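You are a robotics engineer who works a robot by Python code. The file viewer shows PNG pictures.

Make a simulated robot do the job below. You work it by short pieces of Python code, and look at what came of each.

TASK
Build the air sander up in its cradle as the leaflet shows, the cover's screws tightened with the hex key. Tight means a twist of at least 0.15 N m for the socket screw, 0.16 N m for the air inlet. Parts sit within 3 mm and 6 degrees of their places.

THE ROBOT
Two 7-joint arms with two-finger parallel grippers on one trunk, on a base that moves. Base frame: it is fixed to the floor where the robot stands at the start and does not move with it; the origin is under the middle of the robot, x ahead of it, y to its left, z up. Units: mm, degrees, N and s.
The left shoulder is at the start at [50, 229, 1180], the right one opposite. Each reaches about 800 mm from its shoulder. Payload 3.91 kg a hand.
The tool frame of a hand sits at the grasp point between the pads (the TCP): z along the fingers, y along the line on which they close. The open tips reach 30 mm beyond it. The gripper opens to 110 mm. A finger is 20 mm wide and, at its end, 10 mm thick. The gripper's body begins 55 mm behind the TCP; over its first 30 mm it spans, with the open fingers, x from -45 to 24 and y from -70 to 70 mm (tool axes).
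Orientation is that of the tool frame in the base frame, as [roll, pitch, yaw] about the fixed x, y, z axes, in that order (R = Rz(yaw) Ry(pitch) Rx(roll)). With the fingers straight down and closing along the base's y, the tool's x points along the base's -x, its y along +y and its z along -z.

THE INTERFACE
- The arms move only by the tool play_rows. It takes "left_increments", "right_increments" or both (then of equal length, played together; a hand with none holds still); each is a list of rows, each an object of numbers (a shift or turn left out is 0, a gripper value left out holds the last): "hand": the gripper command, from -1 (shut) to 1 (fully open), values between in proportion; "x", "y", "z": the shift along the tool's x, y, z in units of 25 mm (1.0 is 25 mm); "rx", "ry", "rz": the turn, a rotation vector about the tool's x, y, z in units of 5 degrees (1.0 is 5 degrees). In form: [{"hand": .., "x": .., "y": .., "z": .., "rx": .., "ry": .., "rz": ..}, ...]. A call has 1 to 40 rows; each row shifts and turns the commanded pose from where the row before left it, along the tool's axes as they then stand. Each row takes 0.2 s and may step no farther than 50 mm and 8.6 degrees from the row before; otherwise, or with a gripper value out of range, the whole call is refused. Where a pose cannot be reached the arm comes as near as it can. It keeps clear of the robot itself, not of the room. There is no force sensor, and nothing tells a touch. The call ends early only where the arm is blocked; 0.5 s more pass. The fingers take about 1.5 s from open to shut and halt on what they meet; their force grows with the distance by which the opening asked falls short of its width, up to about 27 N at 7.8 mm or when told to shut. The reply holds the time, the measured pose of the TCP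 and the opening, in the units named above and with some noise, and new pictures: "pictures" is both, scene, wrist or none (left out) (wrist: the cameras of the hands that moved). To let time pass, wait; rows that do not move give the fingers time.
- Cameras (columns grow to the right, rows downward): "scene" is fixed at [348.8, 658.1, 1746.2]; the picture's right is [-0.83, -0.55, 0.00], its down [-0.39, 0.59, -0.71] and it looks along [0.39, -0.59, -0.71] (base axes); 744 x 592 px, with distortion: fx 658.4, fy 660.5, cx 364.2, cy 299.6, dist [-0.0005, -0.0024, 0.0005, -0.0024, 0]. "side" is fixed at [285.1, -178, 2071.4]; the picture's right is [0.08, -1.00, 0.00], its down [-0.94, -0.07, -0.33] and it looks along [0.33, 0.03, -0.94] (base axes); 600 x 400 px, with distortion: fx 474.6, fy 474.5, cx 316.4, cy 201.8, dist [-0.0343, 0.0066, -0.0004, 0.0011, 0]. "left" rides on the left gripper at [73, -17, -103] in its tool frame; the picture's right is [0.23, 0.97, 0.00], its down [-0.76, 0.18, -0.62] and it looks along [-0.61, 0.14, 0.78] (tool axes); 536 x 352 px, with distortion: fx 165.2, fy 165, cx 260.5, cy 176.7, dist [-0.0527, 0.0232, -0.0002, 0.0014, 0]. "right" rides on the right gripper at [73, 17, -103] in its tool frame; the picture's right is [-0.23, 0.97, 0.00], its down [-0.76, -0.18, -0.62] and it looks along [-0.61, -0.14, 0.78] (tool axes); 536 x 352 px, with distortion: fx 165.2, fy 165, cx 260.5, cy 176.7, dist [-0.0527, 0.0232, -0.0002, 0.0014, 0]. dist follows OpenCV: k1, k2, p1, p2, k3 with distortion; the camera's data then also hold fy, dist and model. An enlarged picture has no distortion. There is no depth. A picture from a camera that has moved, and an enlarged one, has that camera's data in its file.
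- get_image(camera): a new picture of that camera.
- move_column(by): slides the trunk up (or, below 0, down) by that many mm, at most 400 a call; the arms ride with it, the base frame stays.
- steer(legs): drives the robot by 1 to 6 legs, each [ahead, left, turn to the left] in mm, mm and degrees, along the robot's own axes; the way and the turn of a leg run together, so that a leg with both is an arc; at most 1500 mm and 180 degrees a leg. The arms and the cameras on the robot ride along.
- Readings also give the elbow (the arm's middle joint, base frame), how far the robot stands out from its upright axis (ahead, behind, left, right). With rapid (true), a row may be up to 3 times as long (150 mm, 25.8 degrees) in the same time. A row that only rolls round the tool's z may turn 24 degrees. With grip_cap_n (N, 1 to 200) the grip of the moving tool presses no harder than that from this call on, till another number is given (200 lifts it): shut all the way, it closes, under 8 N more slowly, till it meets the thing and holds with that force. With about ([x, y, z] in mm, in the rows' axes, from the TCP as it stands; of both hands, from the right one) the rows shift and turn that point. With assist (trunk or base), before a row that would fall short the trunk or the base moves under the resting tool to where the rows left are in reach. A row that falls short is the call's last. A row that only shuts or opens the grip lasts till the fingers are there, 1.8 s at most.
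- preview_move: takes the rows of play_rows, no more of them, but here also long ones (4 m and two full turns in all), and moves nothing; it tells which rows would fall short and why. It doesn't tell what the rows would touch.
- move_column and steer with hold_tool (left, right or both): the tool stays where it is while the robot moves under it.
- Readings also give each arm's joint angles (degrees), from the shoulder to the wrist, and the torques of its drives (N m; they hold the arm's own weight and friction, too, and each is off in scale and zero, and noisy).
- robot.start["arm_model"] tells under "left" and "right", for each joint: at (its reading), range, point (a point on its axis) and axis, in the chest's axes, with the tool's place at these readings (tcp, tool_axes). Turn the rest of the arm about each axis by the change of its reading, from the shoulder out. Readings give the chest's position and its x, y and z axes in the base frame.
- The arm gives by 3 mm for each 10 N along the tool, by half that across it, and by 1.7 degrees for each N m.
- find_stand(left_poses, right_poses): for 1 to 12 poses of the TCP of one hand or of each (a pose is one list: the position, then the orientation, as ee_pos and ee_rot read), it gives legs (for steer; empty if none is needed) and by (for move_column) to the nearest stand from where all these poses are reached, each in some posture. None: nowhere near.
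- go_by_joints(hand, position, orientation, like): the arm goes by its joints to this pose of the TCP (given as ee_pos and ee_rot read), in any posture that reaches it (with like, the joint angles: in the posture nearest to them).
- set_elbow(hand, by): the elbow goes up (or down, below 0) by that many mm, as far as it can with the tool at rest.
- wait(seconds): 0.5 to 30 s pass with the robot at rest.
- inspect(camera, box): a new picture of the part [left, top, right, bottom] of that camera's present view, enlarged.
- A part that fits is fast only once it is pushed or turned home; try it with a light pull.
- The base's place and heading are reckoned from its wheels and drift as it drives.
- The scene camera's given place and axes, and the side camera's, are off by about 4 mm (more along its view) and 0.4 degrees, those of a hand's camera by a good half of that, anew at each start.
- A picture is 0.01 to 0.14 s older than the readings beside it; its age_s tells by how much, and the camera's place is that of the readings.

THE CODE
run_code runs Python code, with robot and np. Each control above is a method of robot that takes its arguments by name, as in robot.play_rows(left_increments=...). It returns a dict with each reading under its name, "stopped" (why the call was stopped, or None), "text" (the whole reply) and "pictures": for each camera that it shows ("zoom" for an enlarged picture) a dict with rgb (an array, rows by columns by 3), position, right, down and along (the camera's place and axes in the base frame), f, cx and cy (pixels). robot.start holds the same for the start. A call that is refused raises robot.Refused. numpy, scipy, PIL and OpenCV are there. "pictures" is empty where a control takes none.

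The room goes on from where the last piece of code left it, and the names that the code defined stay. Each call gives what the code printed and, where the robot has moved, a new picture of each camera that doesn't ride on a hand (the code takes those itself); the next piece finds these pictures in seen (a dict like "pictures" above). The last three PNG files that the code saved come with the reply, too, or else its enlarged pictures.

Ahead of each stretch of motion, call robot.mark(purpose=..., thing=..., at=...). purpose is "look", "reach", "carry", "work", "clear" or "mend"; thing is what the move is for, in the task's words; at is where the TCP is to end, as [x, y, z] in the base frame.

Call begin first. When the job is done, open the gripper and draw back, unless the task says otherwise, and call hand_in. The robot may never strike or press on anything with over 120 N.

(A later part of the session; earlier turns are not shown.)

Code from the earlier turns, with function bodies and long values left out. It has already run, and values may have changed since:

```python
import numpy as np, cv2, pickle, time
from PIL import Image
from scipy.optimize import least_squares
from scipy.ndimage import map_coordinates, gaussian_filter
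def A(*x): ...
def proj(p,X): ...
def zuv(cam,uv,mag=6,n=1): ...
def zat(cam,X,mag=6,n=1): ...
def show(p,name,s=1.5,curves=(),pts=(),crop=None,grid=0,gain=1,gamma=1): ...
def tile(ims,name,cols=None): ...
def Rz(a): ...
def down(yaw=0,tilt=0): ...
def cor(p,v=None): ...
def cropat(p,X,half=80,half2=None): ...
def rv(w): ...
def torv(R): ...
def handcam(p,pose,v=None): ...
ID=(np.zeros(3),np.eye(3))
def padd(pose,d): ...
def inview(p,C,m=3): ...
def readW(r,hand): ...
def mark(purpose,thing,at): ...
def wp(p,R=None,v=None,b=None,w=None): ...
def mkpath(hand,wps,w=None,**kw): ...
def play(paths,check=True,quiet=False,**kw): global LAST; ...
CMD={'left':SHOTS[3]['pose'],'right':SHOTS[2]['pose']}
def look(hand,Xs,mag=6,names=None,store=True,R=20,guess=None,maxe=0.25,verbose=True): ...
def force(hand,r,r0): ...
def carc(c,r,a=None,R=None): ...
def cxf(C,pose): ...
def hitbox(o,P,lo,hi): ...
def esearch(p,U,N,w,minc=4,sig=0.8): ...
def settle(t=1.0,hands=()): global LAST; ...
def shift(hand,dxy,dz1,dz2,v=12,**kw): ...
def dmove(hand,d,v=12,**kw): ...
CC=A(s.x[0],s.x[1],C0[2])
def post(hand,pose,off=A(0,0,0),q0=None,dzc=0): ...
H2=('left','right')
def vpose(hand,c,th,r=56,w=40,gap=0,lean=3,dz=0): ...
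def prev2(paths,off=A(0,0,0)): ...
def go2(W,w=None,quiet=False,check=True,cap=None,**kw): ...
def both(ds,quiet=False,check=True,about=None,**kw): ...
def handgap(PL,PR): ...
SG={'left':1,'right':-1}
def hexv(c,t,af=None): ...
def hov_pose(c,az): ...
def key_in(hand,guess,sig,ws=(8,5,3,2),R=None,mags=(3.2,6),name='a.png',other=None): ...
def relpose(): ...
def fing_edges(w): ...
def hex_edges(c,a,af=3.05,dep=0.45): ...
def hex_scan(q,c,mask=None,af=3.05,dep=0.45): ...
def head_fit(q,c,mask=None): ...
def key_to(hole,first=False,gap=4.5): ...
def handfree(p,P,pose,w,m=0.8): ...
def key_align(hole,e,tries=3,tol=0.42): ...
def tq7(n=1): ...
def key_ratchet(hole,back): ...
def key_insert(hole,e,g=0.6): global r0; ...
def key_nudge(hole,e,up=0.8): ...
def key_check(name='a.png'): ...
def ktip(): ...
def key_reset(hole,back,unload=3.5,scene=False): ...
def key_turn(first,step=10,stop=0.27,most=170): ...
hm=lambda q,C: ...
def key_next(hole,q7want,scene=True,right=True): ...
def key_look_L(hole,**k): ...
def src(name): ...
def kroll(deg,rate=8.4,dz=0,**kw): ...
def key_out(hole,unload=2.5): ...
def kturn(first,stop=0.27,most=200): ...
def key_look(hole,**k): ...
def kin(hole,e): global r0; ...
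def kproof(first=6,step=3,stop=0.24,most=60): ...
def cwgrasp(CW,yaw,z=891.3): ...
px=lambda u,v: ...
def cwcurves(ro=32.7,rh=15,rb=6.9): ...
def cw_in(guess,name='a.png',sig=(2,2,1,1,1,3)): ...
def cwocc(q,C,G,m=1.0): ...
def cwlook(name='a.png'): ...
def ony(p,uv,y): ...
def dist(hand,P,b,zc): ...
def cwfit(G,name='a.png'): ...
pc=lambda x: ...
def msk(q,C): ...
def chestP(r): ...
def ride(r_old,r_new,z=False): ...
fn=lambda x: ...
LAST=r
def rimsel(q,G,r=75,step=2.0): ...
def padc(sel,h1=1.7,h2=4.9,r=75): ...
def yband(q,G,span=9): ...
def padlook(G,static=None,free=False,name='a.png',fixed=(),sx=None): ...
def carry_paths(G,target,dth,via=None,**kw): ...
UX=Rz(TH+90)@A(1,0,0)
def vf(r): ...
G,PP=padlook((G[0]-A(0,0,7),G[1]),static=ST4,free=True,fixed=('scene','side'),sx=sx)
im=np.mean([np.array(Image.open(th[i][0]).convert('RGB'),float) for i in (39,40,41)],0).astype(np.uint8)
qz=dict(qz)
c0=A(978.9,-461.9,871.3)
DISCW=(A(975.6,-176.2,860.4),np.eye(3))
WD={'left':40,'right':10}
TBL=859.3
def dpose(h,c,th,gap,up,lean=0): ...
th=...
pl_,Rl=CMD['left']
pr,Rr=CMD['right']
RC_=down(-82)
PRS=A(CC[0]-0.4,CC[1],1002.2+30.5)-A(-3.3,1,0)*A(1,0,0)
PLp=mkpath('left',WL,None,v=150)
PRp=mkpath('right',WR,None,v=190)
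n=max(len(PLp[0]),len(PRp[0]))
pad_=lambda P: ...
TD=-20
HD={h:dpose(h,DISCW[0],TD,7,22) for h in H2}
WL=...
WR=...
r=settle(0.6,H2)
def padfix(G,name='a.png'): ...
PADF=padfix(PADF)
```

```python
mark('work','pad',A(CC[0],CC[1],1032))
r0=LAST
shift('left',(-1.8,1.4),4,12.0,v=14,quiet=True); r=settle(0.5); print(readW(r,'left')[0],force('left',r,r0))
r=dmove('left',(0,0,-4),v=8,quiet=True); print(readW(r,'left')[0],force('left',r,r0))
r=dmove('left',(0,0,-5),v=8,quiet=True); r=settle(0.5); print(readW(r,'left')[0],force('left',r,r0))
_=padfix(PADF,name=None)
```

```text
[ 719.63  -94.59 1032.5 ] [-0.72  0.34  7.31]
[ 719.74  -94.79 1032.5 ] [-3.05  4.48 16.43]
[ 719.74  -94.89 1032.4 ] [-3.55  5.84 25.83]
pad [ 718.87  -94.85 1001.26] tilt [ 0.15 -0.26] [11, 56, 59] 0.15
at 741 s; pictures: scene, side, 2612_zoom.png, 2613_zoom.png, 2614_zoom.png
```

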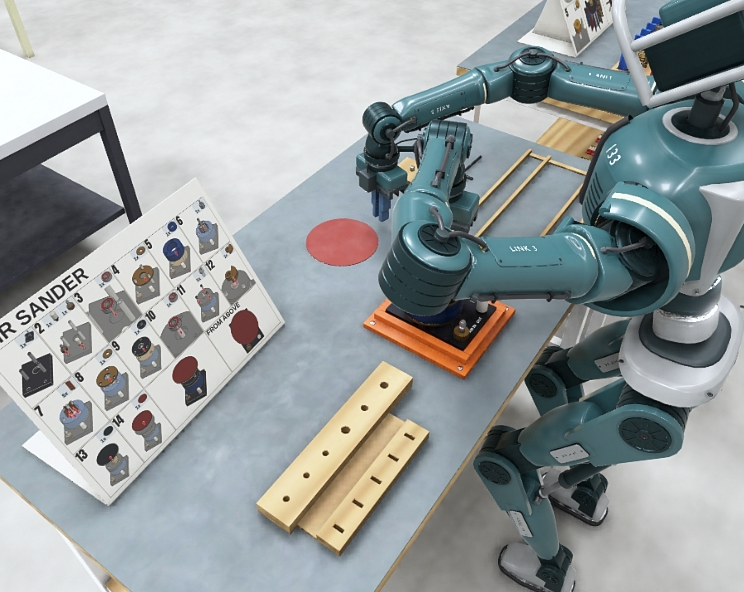

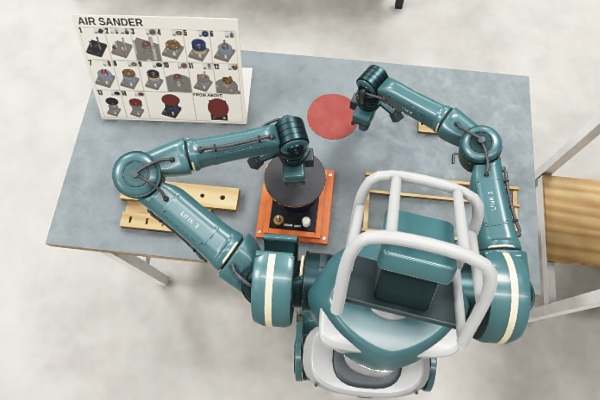

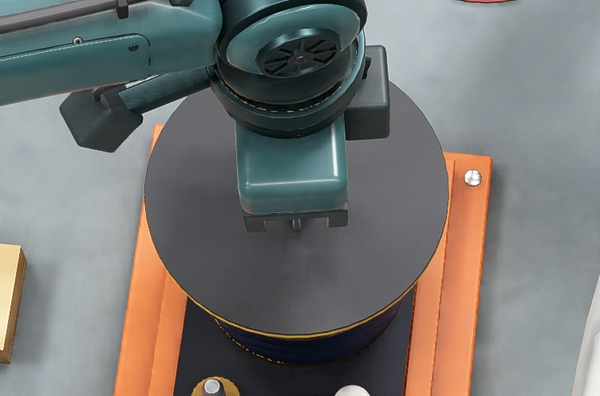

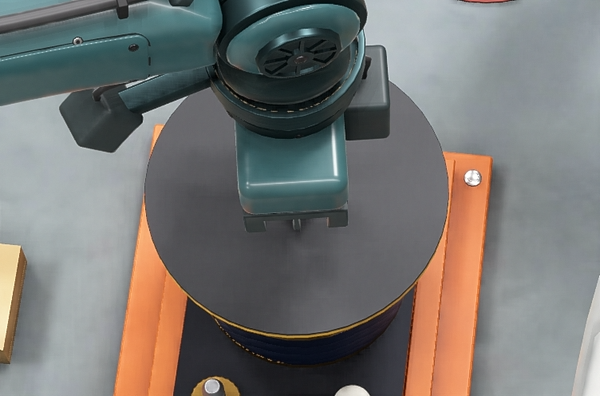

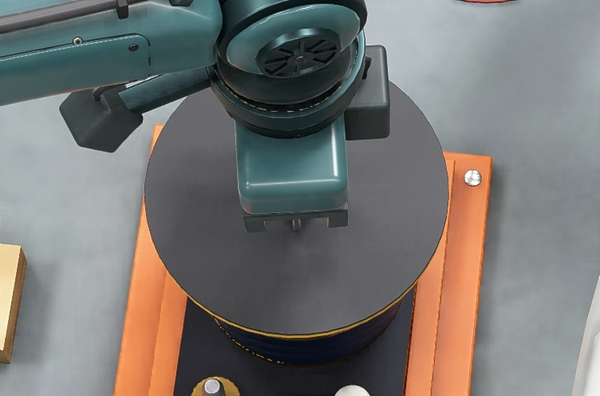

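```python
r=dmove('left',(0,0,-7),v=10,quiet=True); print(readW(r,'left')[0],force('left',r,r0))
p,R=CMD['left']
WL=[wp(A(p[0],p[1],1034),R,v=45,b=1),wp(A(p[0],p[1],1056),R,v=80,b=10),wp(A(860,-75,1060),down(-95),b=50,w=WD['left']),wp(HD['left'][0]+A(-12,4,60),HD['left'][1],b=30),wp(*HD['left'],v=80)]
PLp=mkpath('left',WL,None,v=190); print([round(handgap(a,CMD['right'])) for a in PLp[0]],prev2({'left':PLp[0]}))
q0=np.array(LAST['left_joint angles']); print(LAST['left_elbow'])
mark('reach','sanding disc',HD['left'][0])
play({'left':PLp},quiet=True); r=settle(0.6,H2); print(r['left_elbow'],r['right_elbow'],r['chest position'])
```

```text
[ 719.44  -94.79 1032.3 ] [-4.55  7.21 43.82]
[157, 159, 159, 158, 148, 132, 114, 104, 90, 81, 73, 75, 82, 76, 69, 66, 66] every row is in reach
[597.9, 174.9, 1245.5]
 left t=746.3 cmd [1006.14  -92.3   911.3 ] read-cmd [-0.91 -0.05  1.4   0.38 -0.14  0.21] w=39.8 q=[94, 23, -109, 53, 103, -78, -81] tq=[16.5, -0.24, 3.81, -1.04, 0.03, -0.02, 0.1]
 right t=746.3 cmd [ 944.19 -262.49  911.3 ] read-cmd [-4.93 -3.51  0.8   0.13  0.06  0.51] w=10.3 q=[91, -3, -104, 53, -81, 80, 164] tq=[19.36, -1.3, 3.82, -2.03, 0.11, 0.32, -0.1]
[731.2, 27.1, 1162.1] [745.7, -498.1, 1150.5] [388.3, -302.8, 1150.7]
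at 746 s; pictures: scene, side
```

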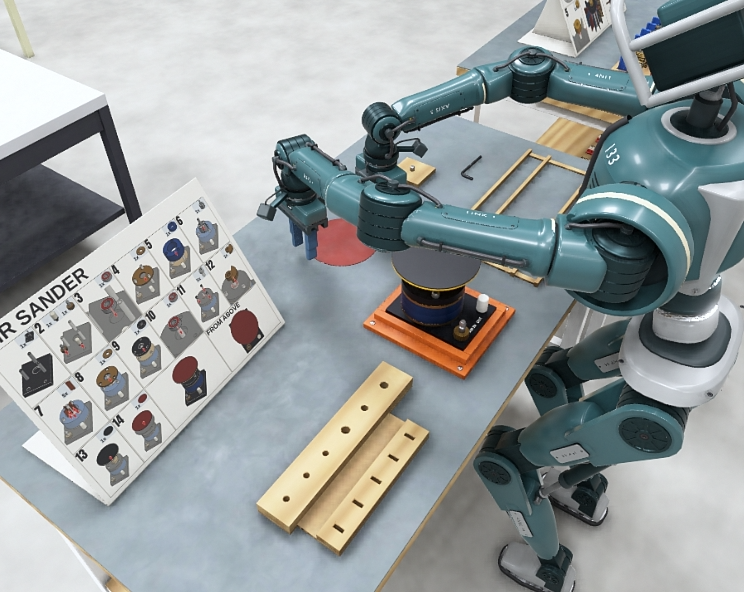

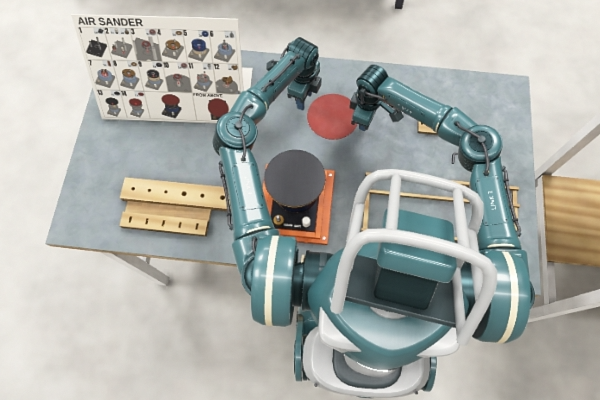

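```python
def redge(q,G,span=6):
    a=np.arange(0,360,1.5); T=carc((0,0,0),75.05,a); W=cxf(T,G); k=inview(q,W[:,:3],3); im=gaussian_filter(q['rgb'].astype(np.float32),(.6,.6,0))
    Y=im[...,0]-(im[...,1]+im[...,2])/2; Bl=im[...,2]-im[...,0]; out=[]
    for t,w in zip(T[k],W[k]):
        U=proj(q,w[:3])[0]; tg=proj(q,w[:3]+.1*w[3:])[0]-U; tg/=np.linalg.norm(tg); N=A(tg[1],-tg[0]); N=N*np.sign((U-proj(q,G[0]+(w[:3]-G[0])*.98)[0])@N)
        sc=q['f']/np.linalg.norm(w[:3]-q['position']); s=np.arange(-span*sc*.7,span*sc*.7,.2); P=U+s[:,None]*N
        y=map_coordinates(Y,[P[:,1],P[:,0]],order=1,mode='nearest'); yi=np.median(y[:5]); yo=np.median(y[-5:])
        if yi<35 or yi-yo<30: continue
        th=yo+(yi-yo)*.6; j=np.argmax(y<th)
        if j<4 or j>len(s)-8: continue
        if map_coordinates(Bl,[P[j:,1],P[j:,0]],order=1,mode='nearest').max()>32: continue
        out.append((t,U+N*(s[j]-.2*(th-y[j])/(y[j-1]-y[j])),N))
    return [np.array(c) for c in zip(*out)] if out else None
def disclook(G,free=(3,3,.05,.02,.02),name='a.png',fixed=('scene','side'),padw=None,zs=.6):
    S={h:look(h,[G[0]+(readW(LAST,h)[0]-G[0])*A(.7,.7,0),G[0]+(readW(LAST,h)[0]-G[0])*A(.9,.9,0)],mag=[2.4,6],names=[],store=False,verbose=False) for h in H2}
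    FP=[cor(zat(c,G[0],5,n=3)) for c in fixed]; views=[(k,p) for k,h in enumerate(H2) for p in S[h]['ps']]+[(None,q) for q in FP]
    cam=lambda k,p,x: p if k is None else handcam(p,padd(S[H2[k]]['pose'],x[5+6*k:11+6*k]))
    def nobody(q,C): return ~np.any([hitbox(S[g]['pose'][1].T@(q['position']-S[g]['pose'][0]),(C[:,:3]-S[g]['pose'][0])@S[g]['pose'][1],(-47,-68,-125),(26,68,-53)) for g in H2],0)
    sg=np.array(list(free)+[1.5,1.5,zs,.1,.1,.2]*2); x=np.zeros(17)
    for span in (8,4,3):
        Gx=padd(G,np.r_[x[:5],0]); D=[]
        for k,p in views:
            q=cam(k,p,x); m=redge(q,Gx,span)
            if m is not None: g=nobody(q,cxf(m[0],Gx)); m=[v[g] for v in m] if g.any() else None
            D.append((k,p,m,None if padw is None else yband(q,padw,span+4)))
        def res(x):
            Gx=padd(G,np.r_[x[:5],0])
            return np.concatenate([((proj(cam(k,p,x),cxf(m[0],F)[:,:3])-m[1])*m[2]).sum(1)/1.2 for k,p,a,b in D for m,F in ((a,Gx),(b,padw)) if m is not None]+[np.tile(x/sg/5,25)])
        s=least_squares(res,x,loss='cauchy',f_scale=max(.7,span/4)); x=s.x
    Gx=padd(G,np.r_[x[:5],0]); PP={h:padd(S[h]['pose'],x[5+6*k:11+6*k]) for k,h in enumerate(H2)}; r=s.fun[:-425]*1.2
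    print('disc',Gx[0],'tilt',torv(Gx[1])[:2],'seen-read',x[5:8],x[11:14],'n',[[0 if m is None else len(m[0]) for m in d[2:]] for d in D],'med %.2f good %.2f'%(np.median(abs(r)),(abs(r)<1).mean()))
    for h in H2:
        w=LAST[h+'_width']; T=np.array([Gx[1].T@(PP[h][0]+PP[h][1]@A(-10,s_*w/2,30)-Gx[0]) for s_ in(-1,1)]); z=PP[h][1].T@A(0,0,-1)
        print('  ',h,'tip corners: gap',np.hypot(T[:,0],T[:,1])-75,'z-top',T[:,2],'side off %.1f'%(PP[h][1].T@(Gx[0]-PP[h][0]))[1],'lean %.2f roll %.2f'%(np.degrees(z[0]),np.degrees(z[1])),'w',w,'seen-cmd',PP[h][0]-CMD[h][0])
    if name: tile([show(cam(k,p,x),None,1.2 if k is not None else .72,curves=[cxf(m[0],F)[:,:3] for m,F in ((a,Gx),(b,padw)) if m is not None],gamma=.8) for k,p,a,b in [D[i] for i in (0,1,4,2,3,5) if i<len(D)]],name,3 if len(D)>4 else 2)
    return Gx,PP
DISCW,PP=disclook(DISCW); PADF=padfix(PADF,name='b.png')
```

```text
disc [ 975.85 -176.34  860.39] tilt [-0.  0.] seen-read [0.86 0.34 0.16] [ 0.72  0.32 -0.16] n [[52, 0], [25, 0], [61, 0], [22, 0], [75, 0], [157, 0]] med 0.16 good 1.00
   left tip corners: gap [7.77 7.49] z-top [22.25 22.24] side off 0.6 lean -0.37 roll 0.01 w 39.8 seen-cmd [-0.32  0.83  1.39]
   right tip corners: gap [10.66 11.26] z-top [21.39 21.39] side off -5.1 lean 0.04 roll 0.00 w 10.3 seen-cmd [-5.16 -2.3   0.48]
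pad [ 718.42  -94.78 1002.1 ] tilt [0.11 0.1 ] [100, 14, 56, 99] 0.13
at 746 s; pictures: a.png, b.png
```

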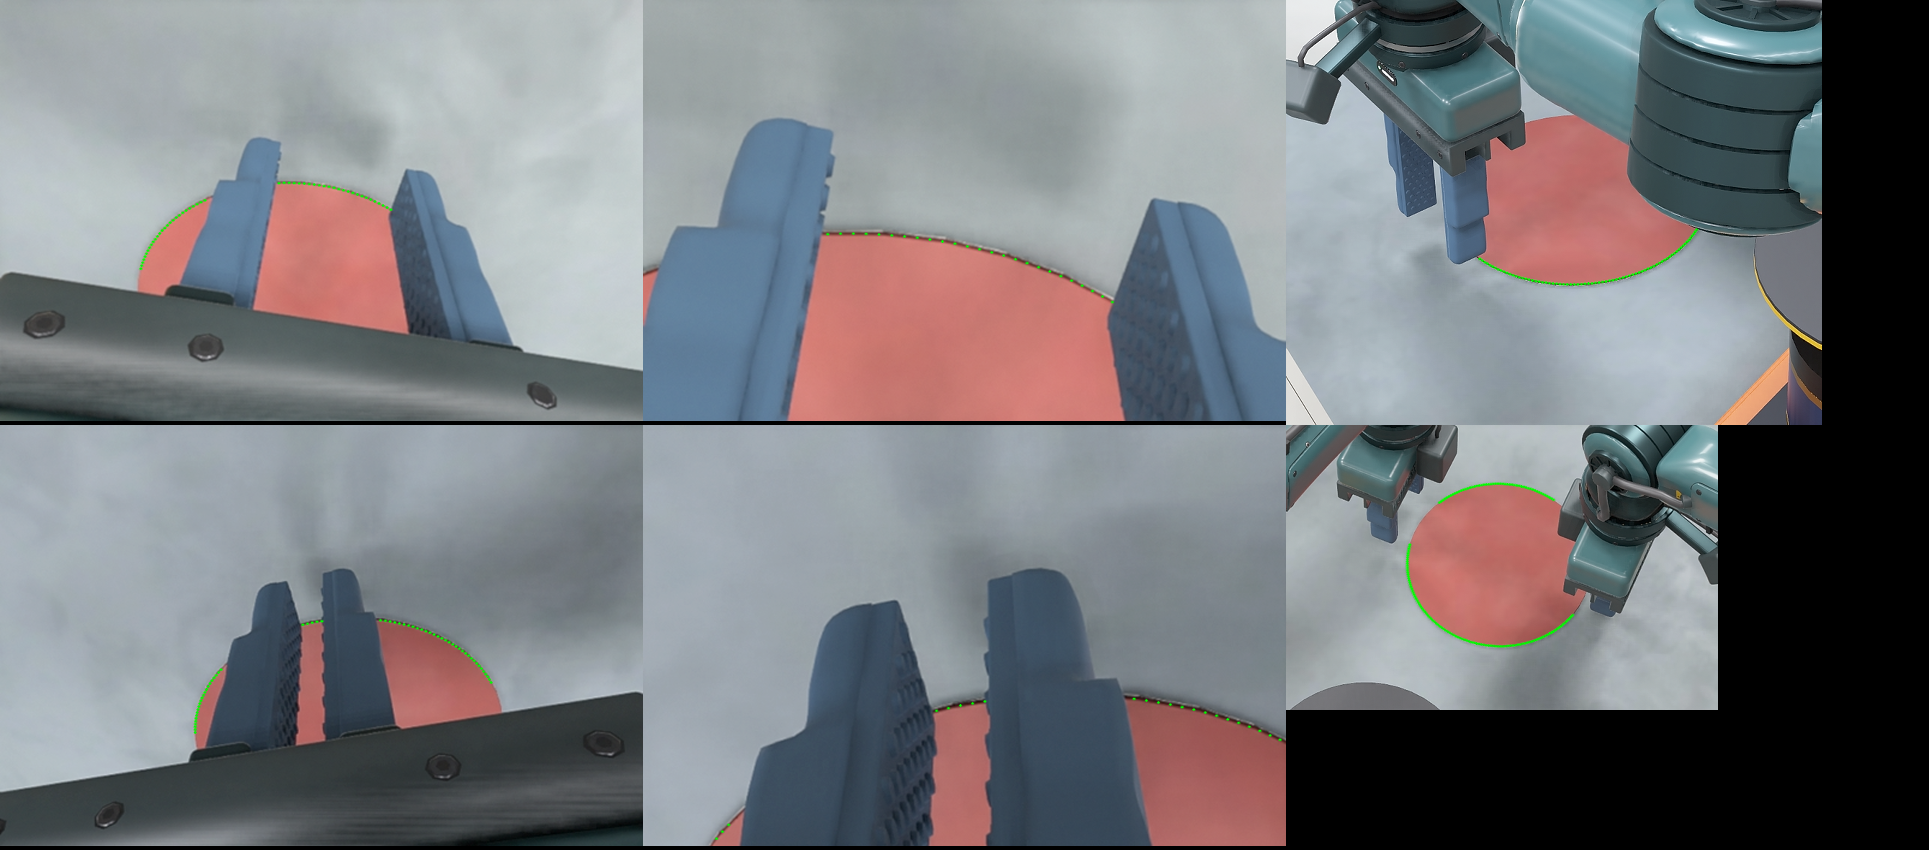

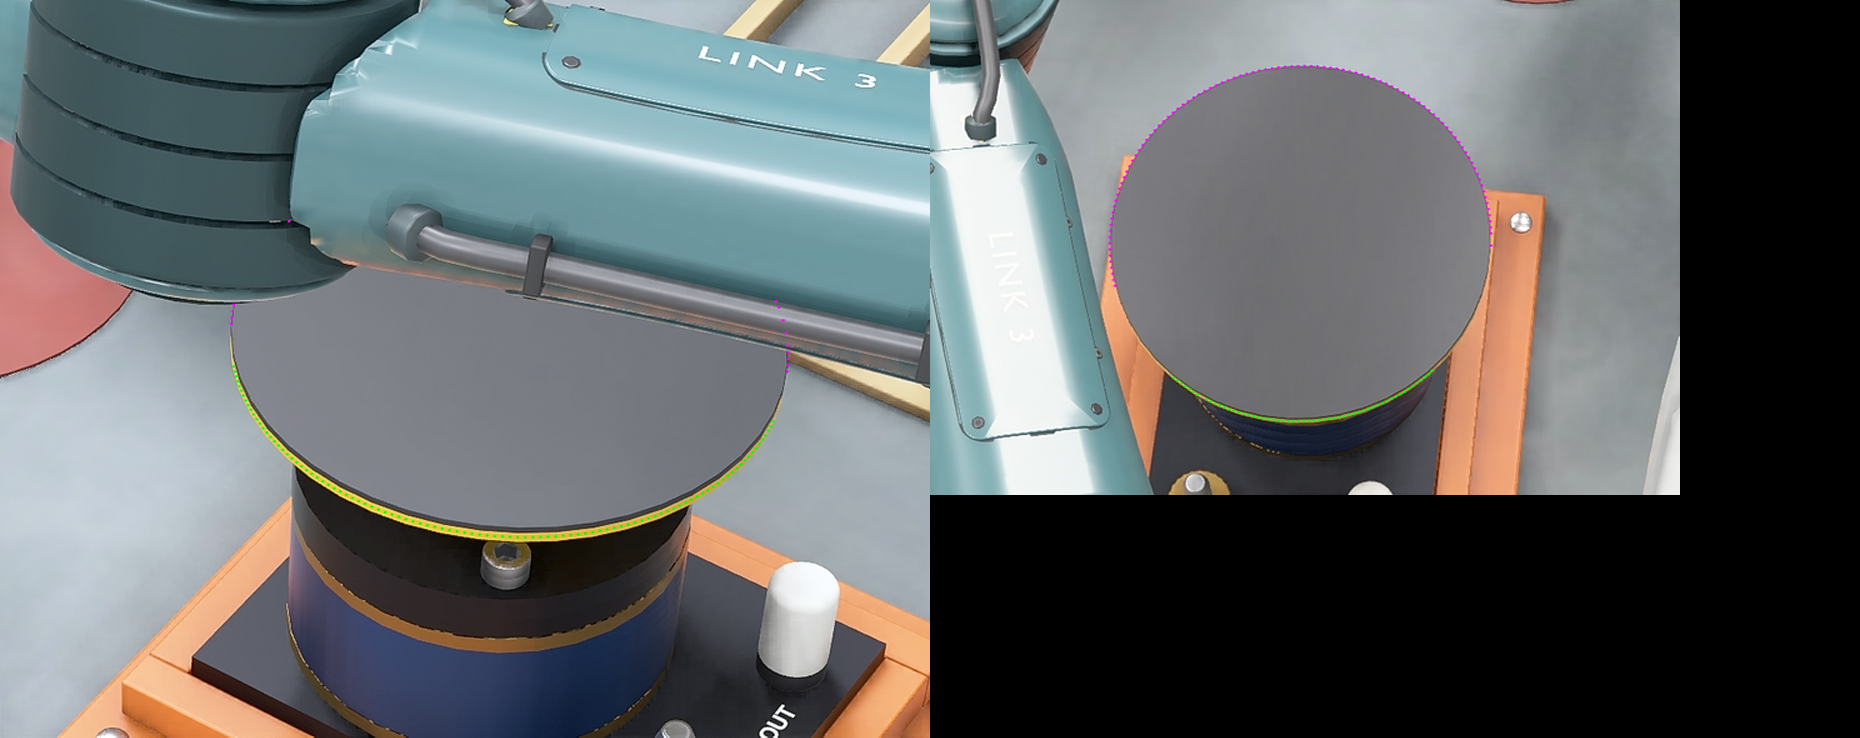

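```python
UX=Rz(TD+90)@A(1,0,0)
TG={h:dpose(h,DISCW[0],TD,3,2.2,-0.3) for h in H2}; OFF={h:PP[h][0]-CMD[h][0] for h in H2}
CR={h:rv(-torv(PP[h][1]@CMD[h][1].T)*A(1,1,0.8))@TG[h][1] for h in H2}
g={'left':1.0,'right':0.85}
W={h:[wp(CMD[h][0]+(TG[h][0]-PP[h][0])*A(g[h],g[h],.6),CR[h],b=4),wp(CMD[h][0]+(TG[h][0]-PP[h][0])*A(g[h],g[h],1),CR[h],v=15)] for h in H2}
go2(W,v=35,quiet=True); R0=settle(0.6,H2)
DISCW,PP=disclook(DISCW,name=None)
ims=[]
for h in H2:
    X=DISCW[0]+UX*SG[h]*75; b=robot.get_image(camera=h)['pictures'][h]; b['cam']=h; q=handcam(zuv(h,proj(handcam(b,PP[h]),X)[0],6,n=4),PP[h]); ims.append(show(q,None,3.5,gamma=.8,crop=cropat(q,X,250,120) if False else (130,90,400,260)))
q=cor(zat('scene',DISCW[0]+UX*70,6,n=4)); ims.append(show(q,None,3,gamma=.8,crop=(220,190,530,390)))
q=cor(zat('side',DISCW[0],6,n=4)); ims.append(show(q,None,1.5,gamma=.8))
tile(ims,'a.png',2)
```

```text
left t=748.3 cmd [1005.29  -97.16  890.16] read-cmd [-1.34  0.11  1.64  0.45 -0.15  0.36] w=39.8 q=[93, 21, -112, 52, 105, -75, -81] tq=[16.76, -0.15, 3.63, -1.23, 0.03, -0.01, 0.07]
 right t=748.3 cmd [ 949.99 -257.36  891.07] read-cmd [-5.76 -3.12  0.83  0.44 -0.06  0.86] w=10.3 q=[89, -5, -104, 48, -81, 79, 162] tq=[19.25, -1.36, 3.69, -1.76, 0.12, 0.32, -0.13]
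disc [ 975.84 -176.41  860.38] tilt [-0.01  0.01] seen-read [ 0.65  1.19 -0.15] [ 1.36 -0.24 -0.27] n [[45, 0], [23, 0], [51, 0], [21, 0], [74, 0], [133, 0]] med 0.18 good 0.99
   left tip corners: gap [3.56 3.81] z-top [1.18 1.17] side off -0.5 lean -0.35 roll 0.01 w 39.8 seen-cmd [0.09 1.45 1.44]
   right tip corners: gap [3.61 3.8 ] z-top [0.8  0.81] side off -1.5 lean 0.09 roll -0.08 w 10.3 seen-cmd [-5.15 -2.04  0.1 ]
at 748 s; pictures: scene, side, a.png
```

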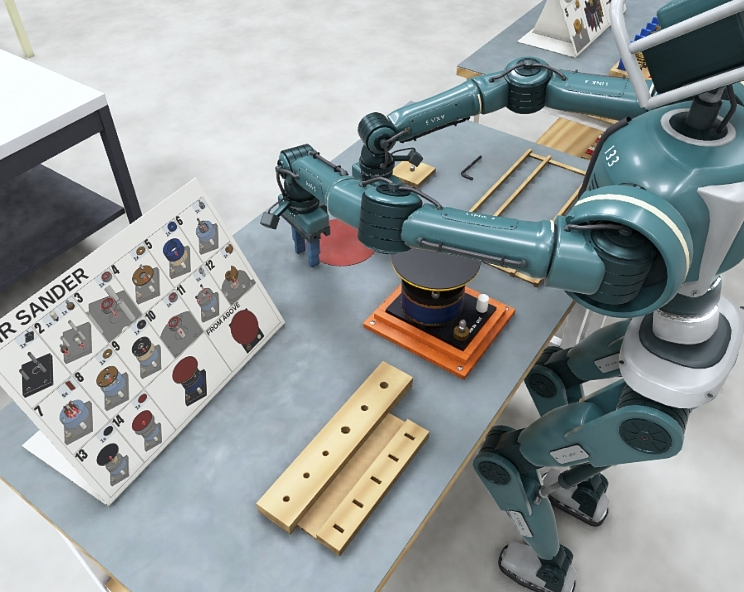

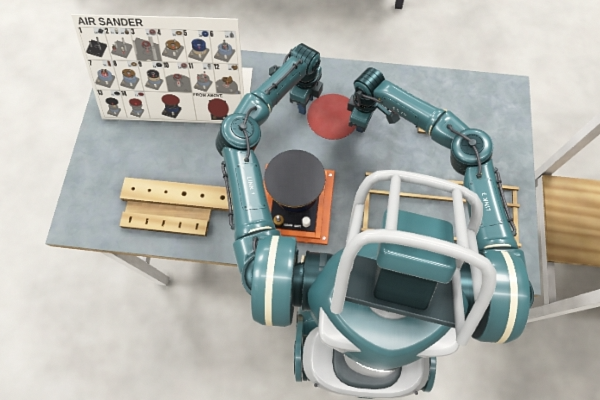

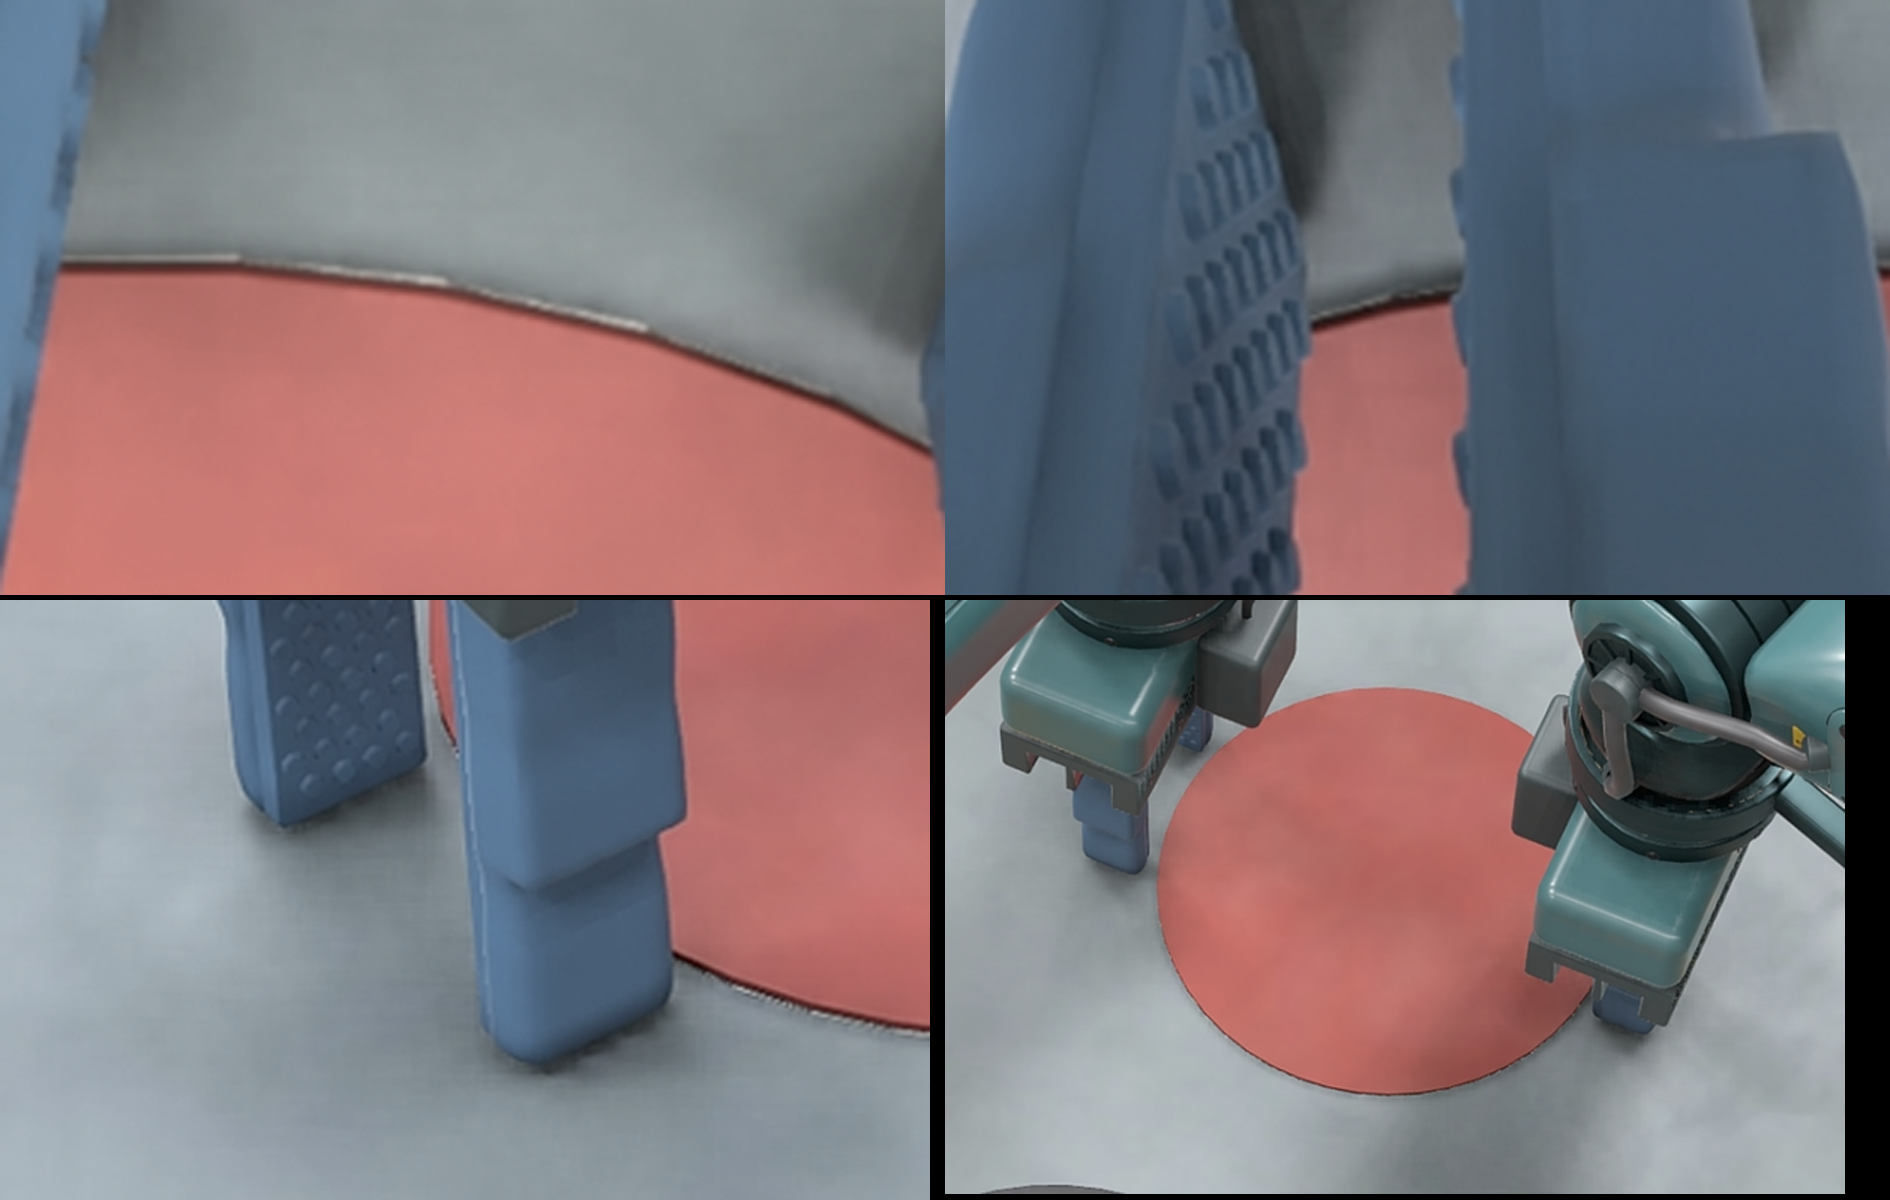

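```python
def df(r,r0=None):
    r0=R0 if r0 is None else r0; o=[]
    for h in H2:
        F=force(h,r,r0); t=np.array(r[h+'_joint torques'])-np.array(r0[h+'_joint torques']); P=readW(r,h)
        o.append('%s up %.1f along %.1f (wrist %.1f) z %.2f w %.1f'%(h,F[2],F@UX*SG[h],np.hypot(t[4]/max(.3,abs(np.sin(np.radians(r[h+'_joint angles'][5])))),t[5])/.22,P[0][2],r[h+'_width']))
    print(' | '.join(o))
pl_,Rl=CMD['left']; pr,Rr=CMD['right']
go2({'left':[wp(pl_+Rl@A(0,-0.3,0)-A(0,0,3.2),Rl)],'right':[wp(pr+Rr@A(0,-1.0,0)-A(0,0,2.8),rv([0.25,-0.1,0])@Rr)]},v=6,quiet=True); r=settle(0.6,H2); df(r)
DISCW,PP=disclook(DISCW,name=None,fixed=('side',)); tile([np.zeros((8,8,3),np.uint8)],'a.png')
```

```text
left t=749.8 cmd [1005.01  -97.06  886.96] read-cmd [-0.16  1.21  3.44  0.45 -0.15  0.36] w=39.5 q=[92, 21, -112, 52, 105, -75, -81] tq=[13.38, -1.33, 2.78, -0.2, 0.34, -0.11, 0.11]
 right t=749.8 cmd [ 950.93 -257.7   888.27] read-cmd [-6.1  -2.77  2.13  0.19  0.04  0.86] w=10.2 q=[89, -6, -104, 47, -81, 79, 162] tq=[16.86, -1.93, 2.83, -2.06, 0.05, 0.4, -0.13]
left up 5.2 along 1.8 (wrist 1.5) z 890.40 w 39.5 | right up 4.2 along -0.2 (wrist 0.5) z 890.40 w 10.2
disc [ 975.93 -176.41  860.37] tilt [-0.01  0.02] seen-read [0.95 0.23 0.03] [ 1.14  0.58 -0.07] n [[41, 0], [22, 0], [49, 0], [21, 0], [134, 0]] med 0.17 good 1.00
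   left tip corners: gap [3.53 3.71] z-top [-0.16 -0.14] side off -0.4 lean -0.40 roll -0.02 w 39.5 seen-cmd [0.32 1.35 3.32]
   right tip corners: gap [2.9 3. ] z-top [-0.43 -0.43] side off -0.8 lean 0.11 roll -0.06 w 10.2 seen-cmd [-5.13 -1.22  1.67]
at 750 s; pictures: scene, side, a.png
```

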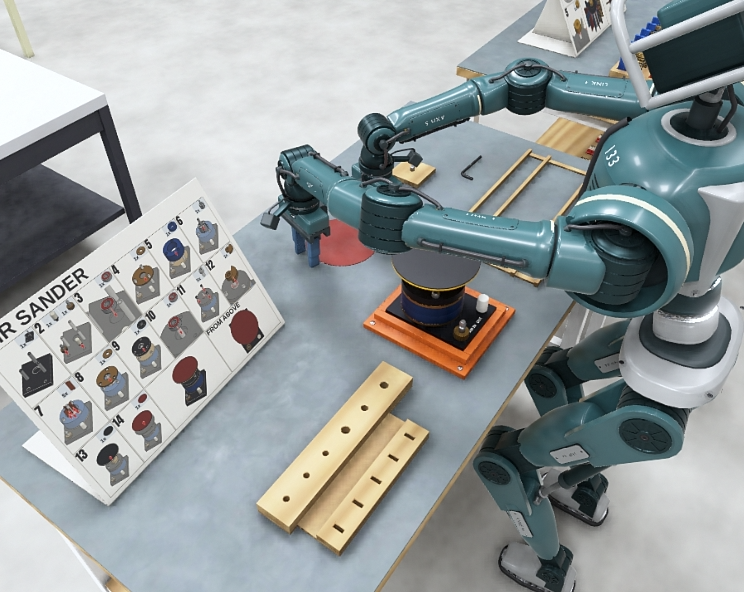

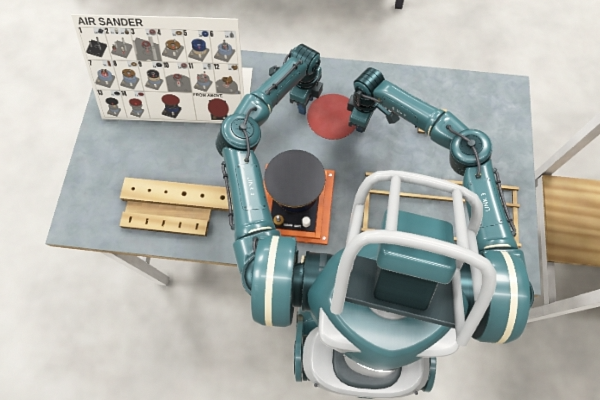

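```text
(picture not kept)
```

```python
go2({'left':[wp(CMD['left'][0]-UX*(3.7+0.5+4.3),CMD['left'][1])],'right':[wp(CMD['right'][0]+UX*(3.0+0.5+4.3),CMD['right'][1])]},v=6,quiet=True); r=settle(0.6,H2); df(r)
DISCW,PP=disclook(DISCW)
```

```text
left t=752.3 cmd [1002.1  -105.05  886.96] read-cmd [-0.53  4.28  2.44  1.17 -0.51  0.66] w=40.1 q=[93, 21, -112, 53, 104, -75, -79] tq=[12.37, -6.44, 5.18, 3.25, 2.3, 0.44, 0.05]
 right t=752.3 cmd [ 953.6  -250.37  888.27] read-cmd [-5.19 -5.18  1.73 -0.59  0.22  0.76] w=10.3 q=[88, -7, -104, 44, -81, 80, 161] tq=[17.01, -7.48, 4.18, -1.18, 0.72, -2.07, -0.1]
left up 5.7 along 12.4 (wrist 10.9) z 889.40 w 40.1 | right up 8.3 along 13.1 (wrist 11.2) z 890.00 w 10.3
disc [ 975.92 -176.76  860.36] tilt [-0.01  0.02] seen-read [ 1.19 -0.03  0.23] [ 1.09  0.52 -0.1 ] n [[43, 0], [21, 0], [55, 0], [28, 0], [72, 0], [125, 0]] med 0.20 good 0.99
   left tip corners: gap [-1.08 -1.02] z-top [-0.75 -0.72] side off -0.1 lean -1.18 roll -0.04 w 40.1 seen-cmd [0.7  4.24 2.84]
   right tip corners: gap [-0.39 -0.44] z-top [-0.52 -0.52] side off 0.3 lean -0.70 roll -0.01 w 10.3 seen-cmd [-5.68 -5.62  1.71]
at 752 s; pictures: scene, side, a.png
```

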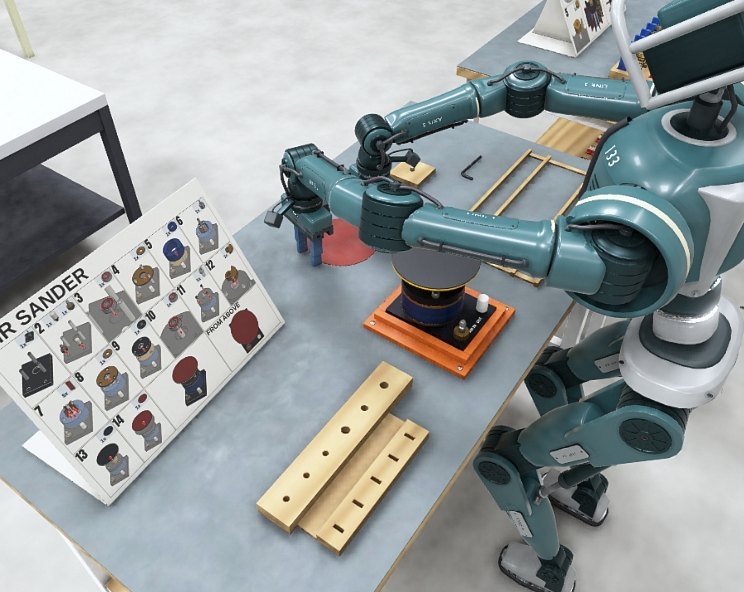

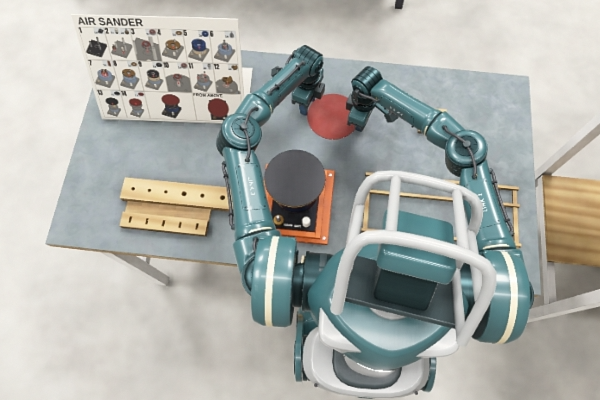

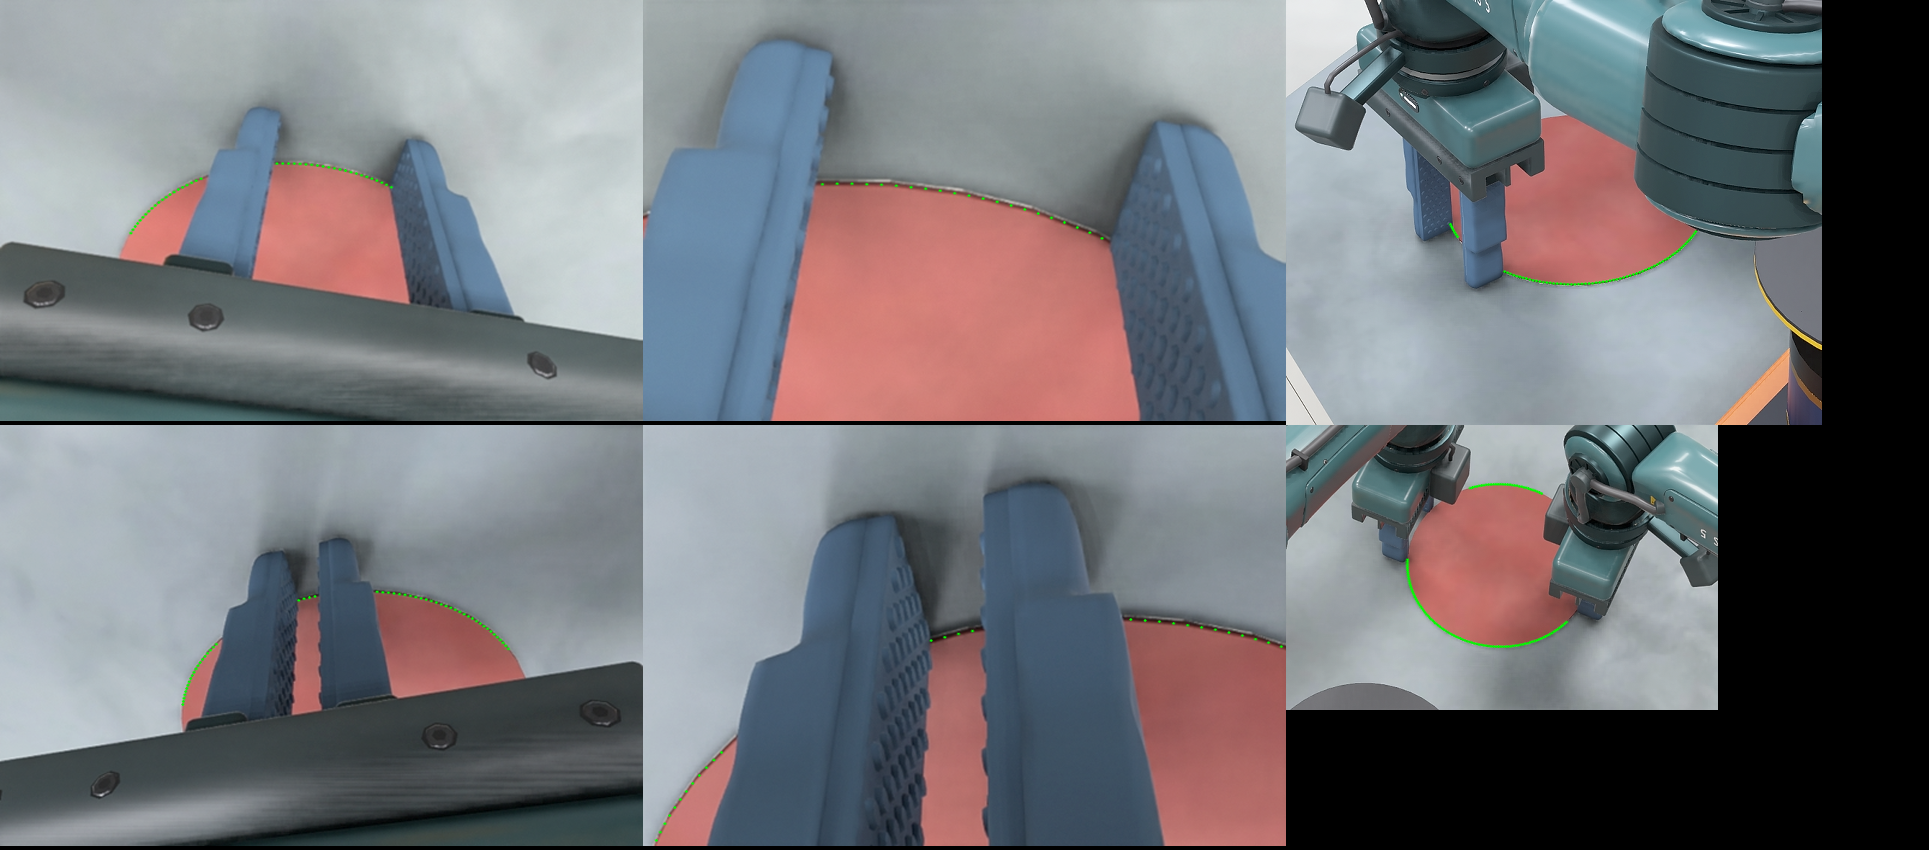

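```python
def rimpix():
    """where the disc's edge lies in each hand's own view, as height in mm (less is deeper in the grip)"""
    out=[]
    for h in H2:
        w=LAST[h+'_width']; b=robot.get_image(camera=h)['pictures'][h]; b['cam']=h; c=A(-10-np.sqrt(75**2-w*w/4)+0.7,0,29.0); G0=(c,np.diag([1.,-1,-1]))
        q=handcam(zuv(h,proj(handcam(b,ID),A(-10,0,29))[0],6,n=3),ID); m=redge(q,G0,4)
        if m is None: out.append(None); continue
        X=cxf(m[0],G0)[:,:3]; r=((proj(q,X)-m[1])*m[2]).sum(1); j=((proj(q,X+A(0,0,1))-proj(q,X))*m[2]).sum(1); dz=29-r/j; k=abs(X[:,1])<32
        out.append(np.polyfit(X[k,1],dz[k],1)[::-1]*A(1,20))
    return np.round(out,2).tolist() if all(o is not None for o in out) else out
RP0=rimpix(); print(RP0)
mark('carry','sanding disc',A(CC[0],CC[1],1033))
both([wp(A(0,0,13))],v=9,acc=40,quiet=True); r=settle(0.6,H2); df(r); print(rimpix())
G,PP=disclook((DISCW[0]+A(0,0,10),DISCW[1]),free=(2,2,4,2,2))
```

```text
[[29.85, -0.18], [28.64, 0.43]]
 left t=754.9 cmd [1002.1  -105.05  899.96] read-cmd [ 1.18  3.89  1.34  1.23 -0.32  0.56] w=40.1 q=[94, 22, -112, 54, 104, -76, -79] tq=[15.11, -6.0, 6.28, 1.81, 2.04, 0.46, 0.05]
 right t=754.9 cmd [ 953.6  -250.37  901.27] read-cmd [-4.08 -6.88 -0.67 -0.87  0.32  0.76] w=10.3 q=[89, -7, -104, 44, -81, 81, 160] tq=[20.54, -7.32, 5.26, -1.4, 0.89, -2.16, -0.06]
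left up 0.6 along 11.1 (wrist 9.6) z 901.30 w 40.1 | right up 1.9 along 13.5 (wrist 11.8) z 900.60 w 10.3
[[29.91, -0.27], [28.85, 1.24]]
disc [ 975.42 -176.8   870.78] tilt [0.11 0.04] seen-read [ 0.33 -0.01  0.05] [ 0.41  0.13 -0.13] n [[43, 0], [22, 0], [54, 0], [25, 0], [72, 0], [128, 0]] med 0.16 good 0.98
   left tip corners: gap [-0.73 -0.45] z-top [ 0.   -0.02] side off -0.5 lean -1.19 roll 0.10 w 40.1 seen-cmd [0.93 4.42 1.12]
   right tip corners: gap [-0.28 -0.6 ] z-top [-0.51 -0.53] side off 2.3 lean -0.94 roll 0.02 w 10.3 seen-cmd [-4.17 -6.18 -0.97]
at 755 s; pictures: scene, side, a.png
```

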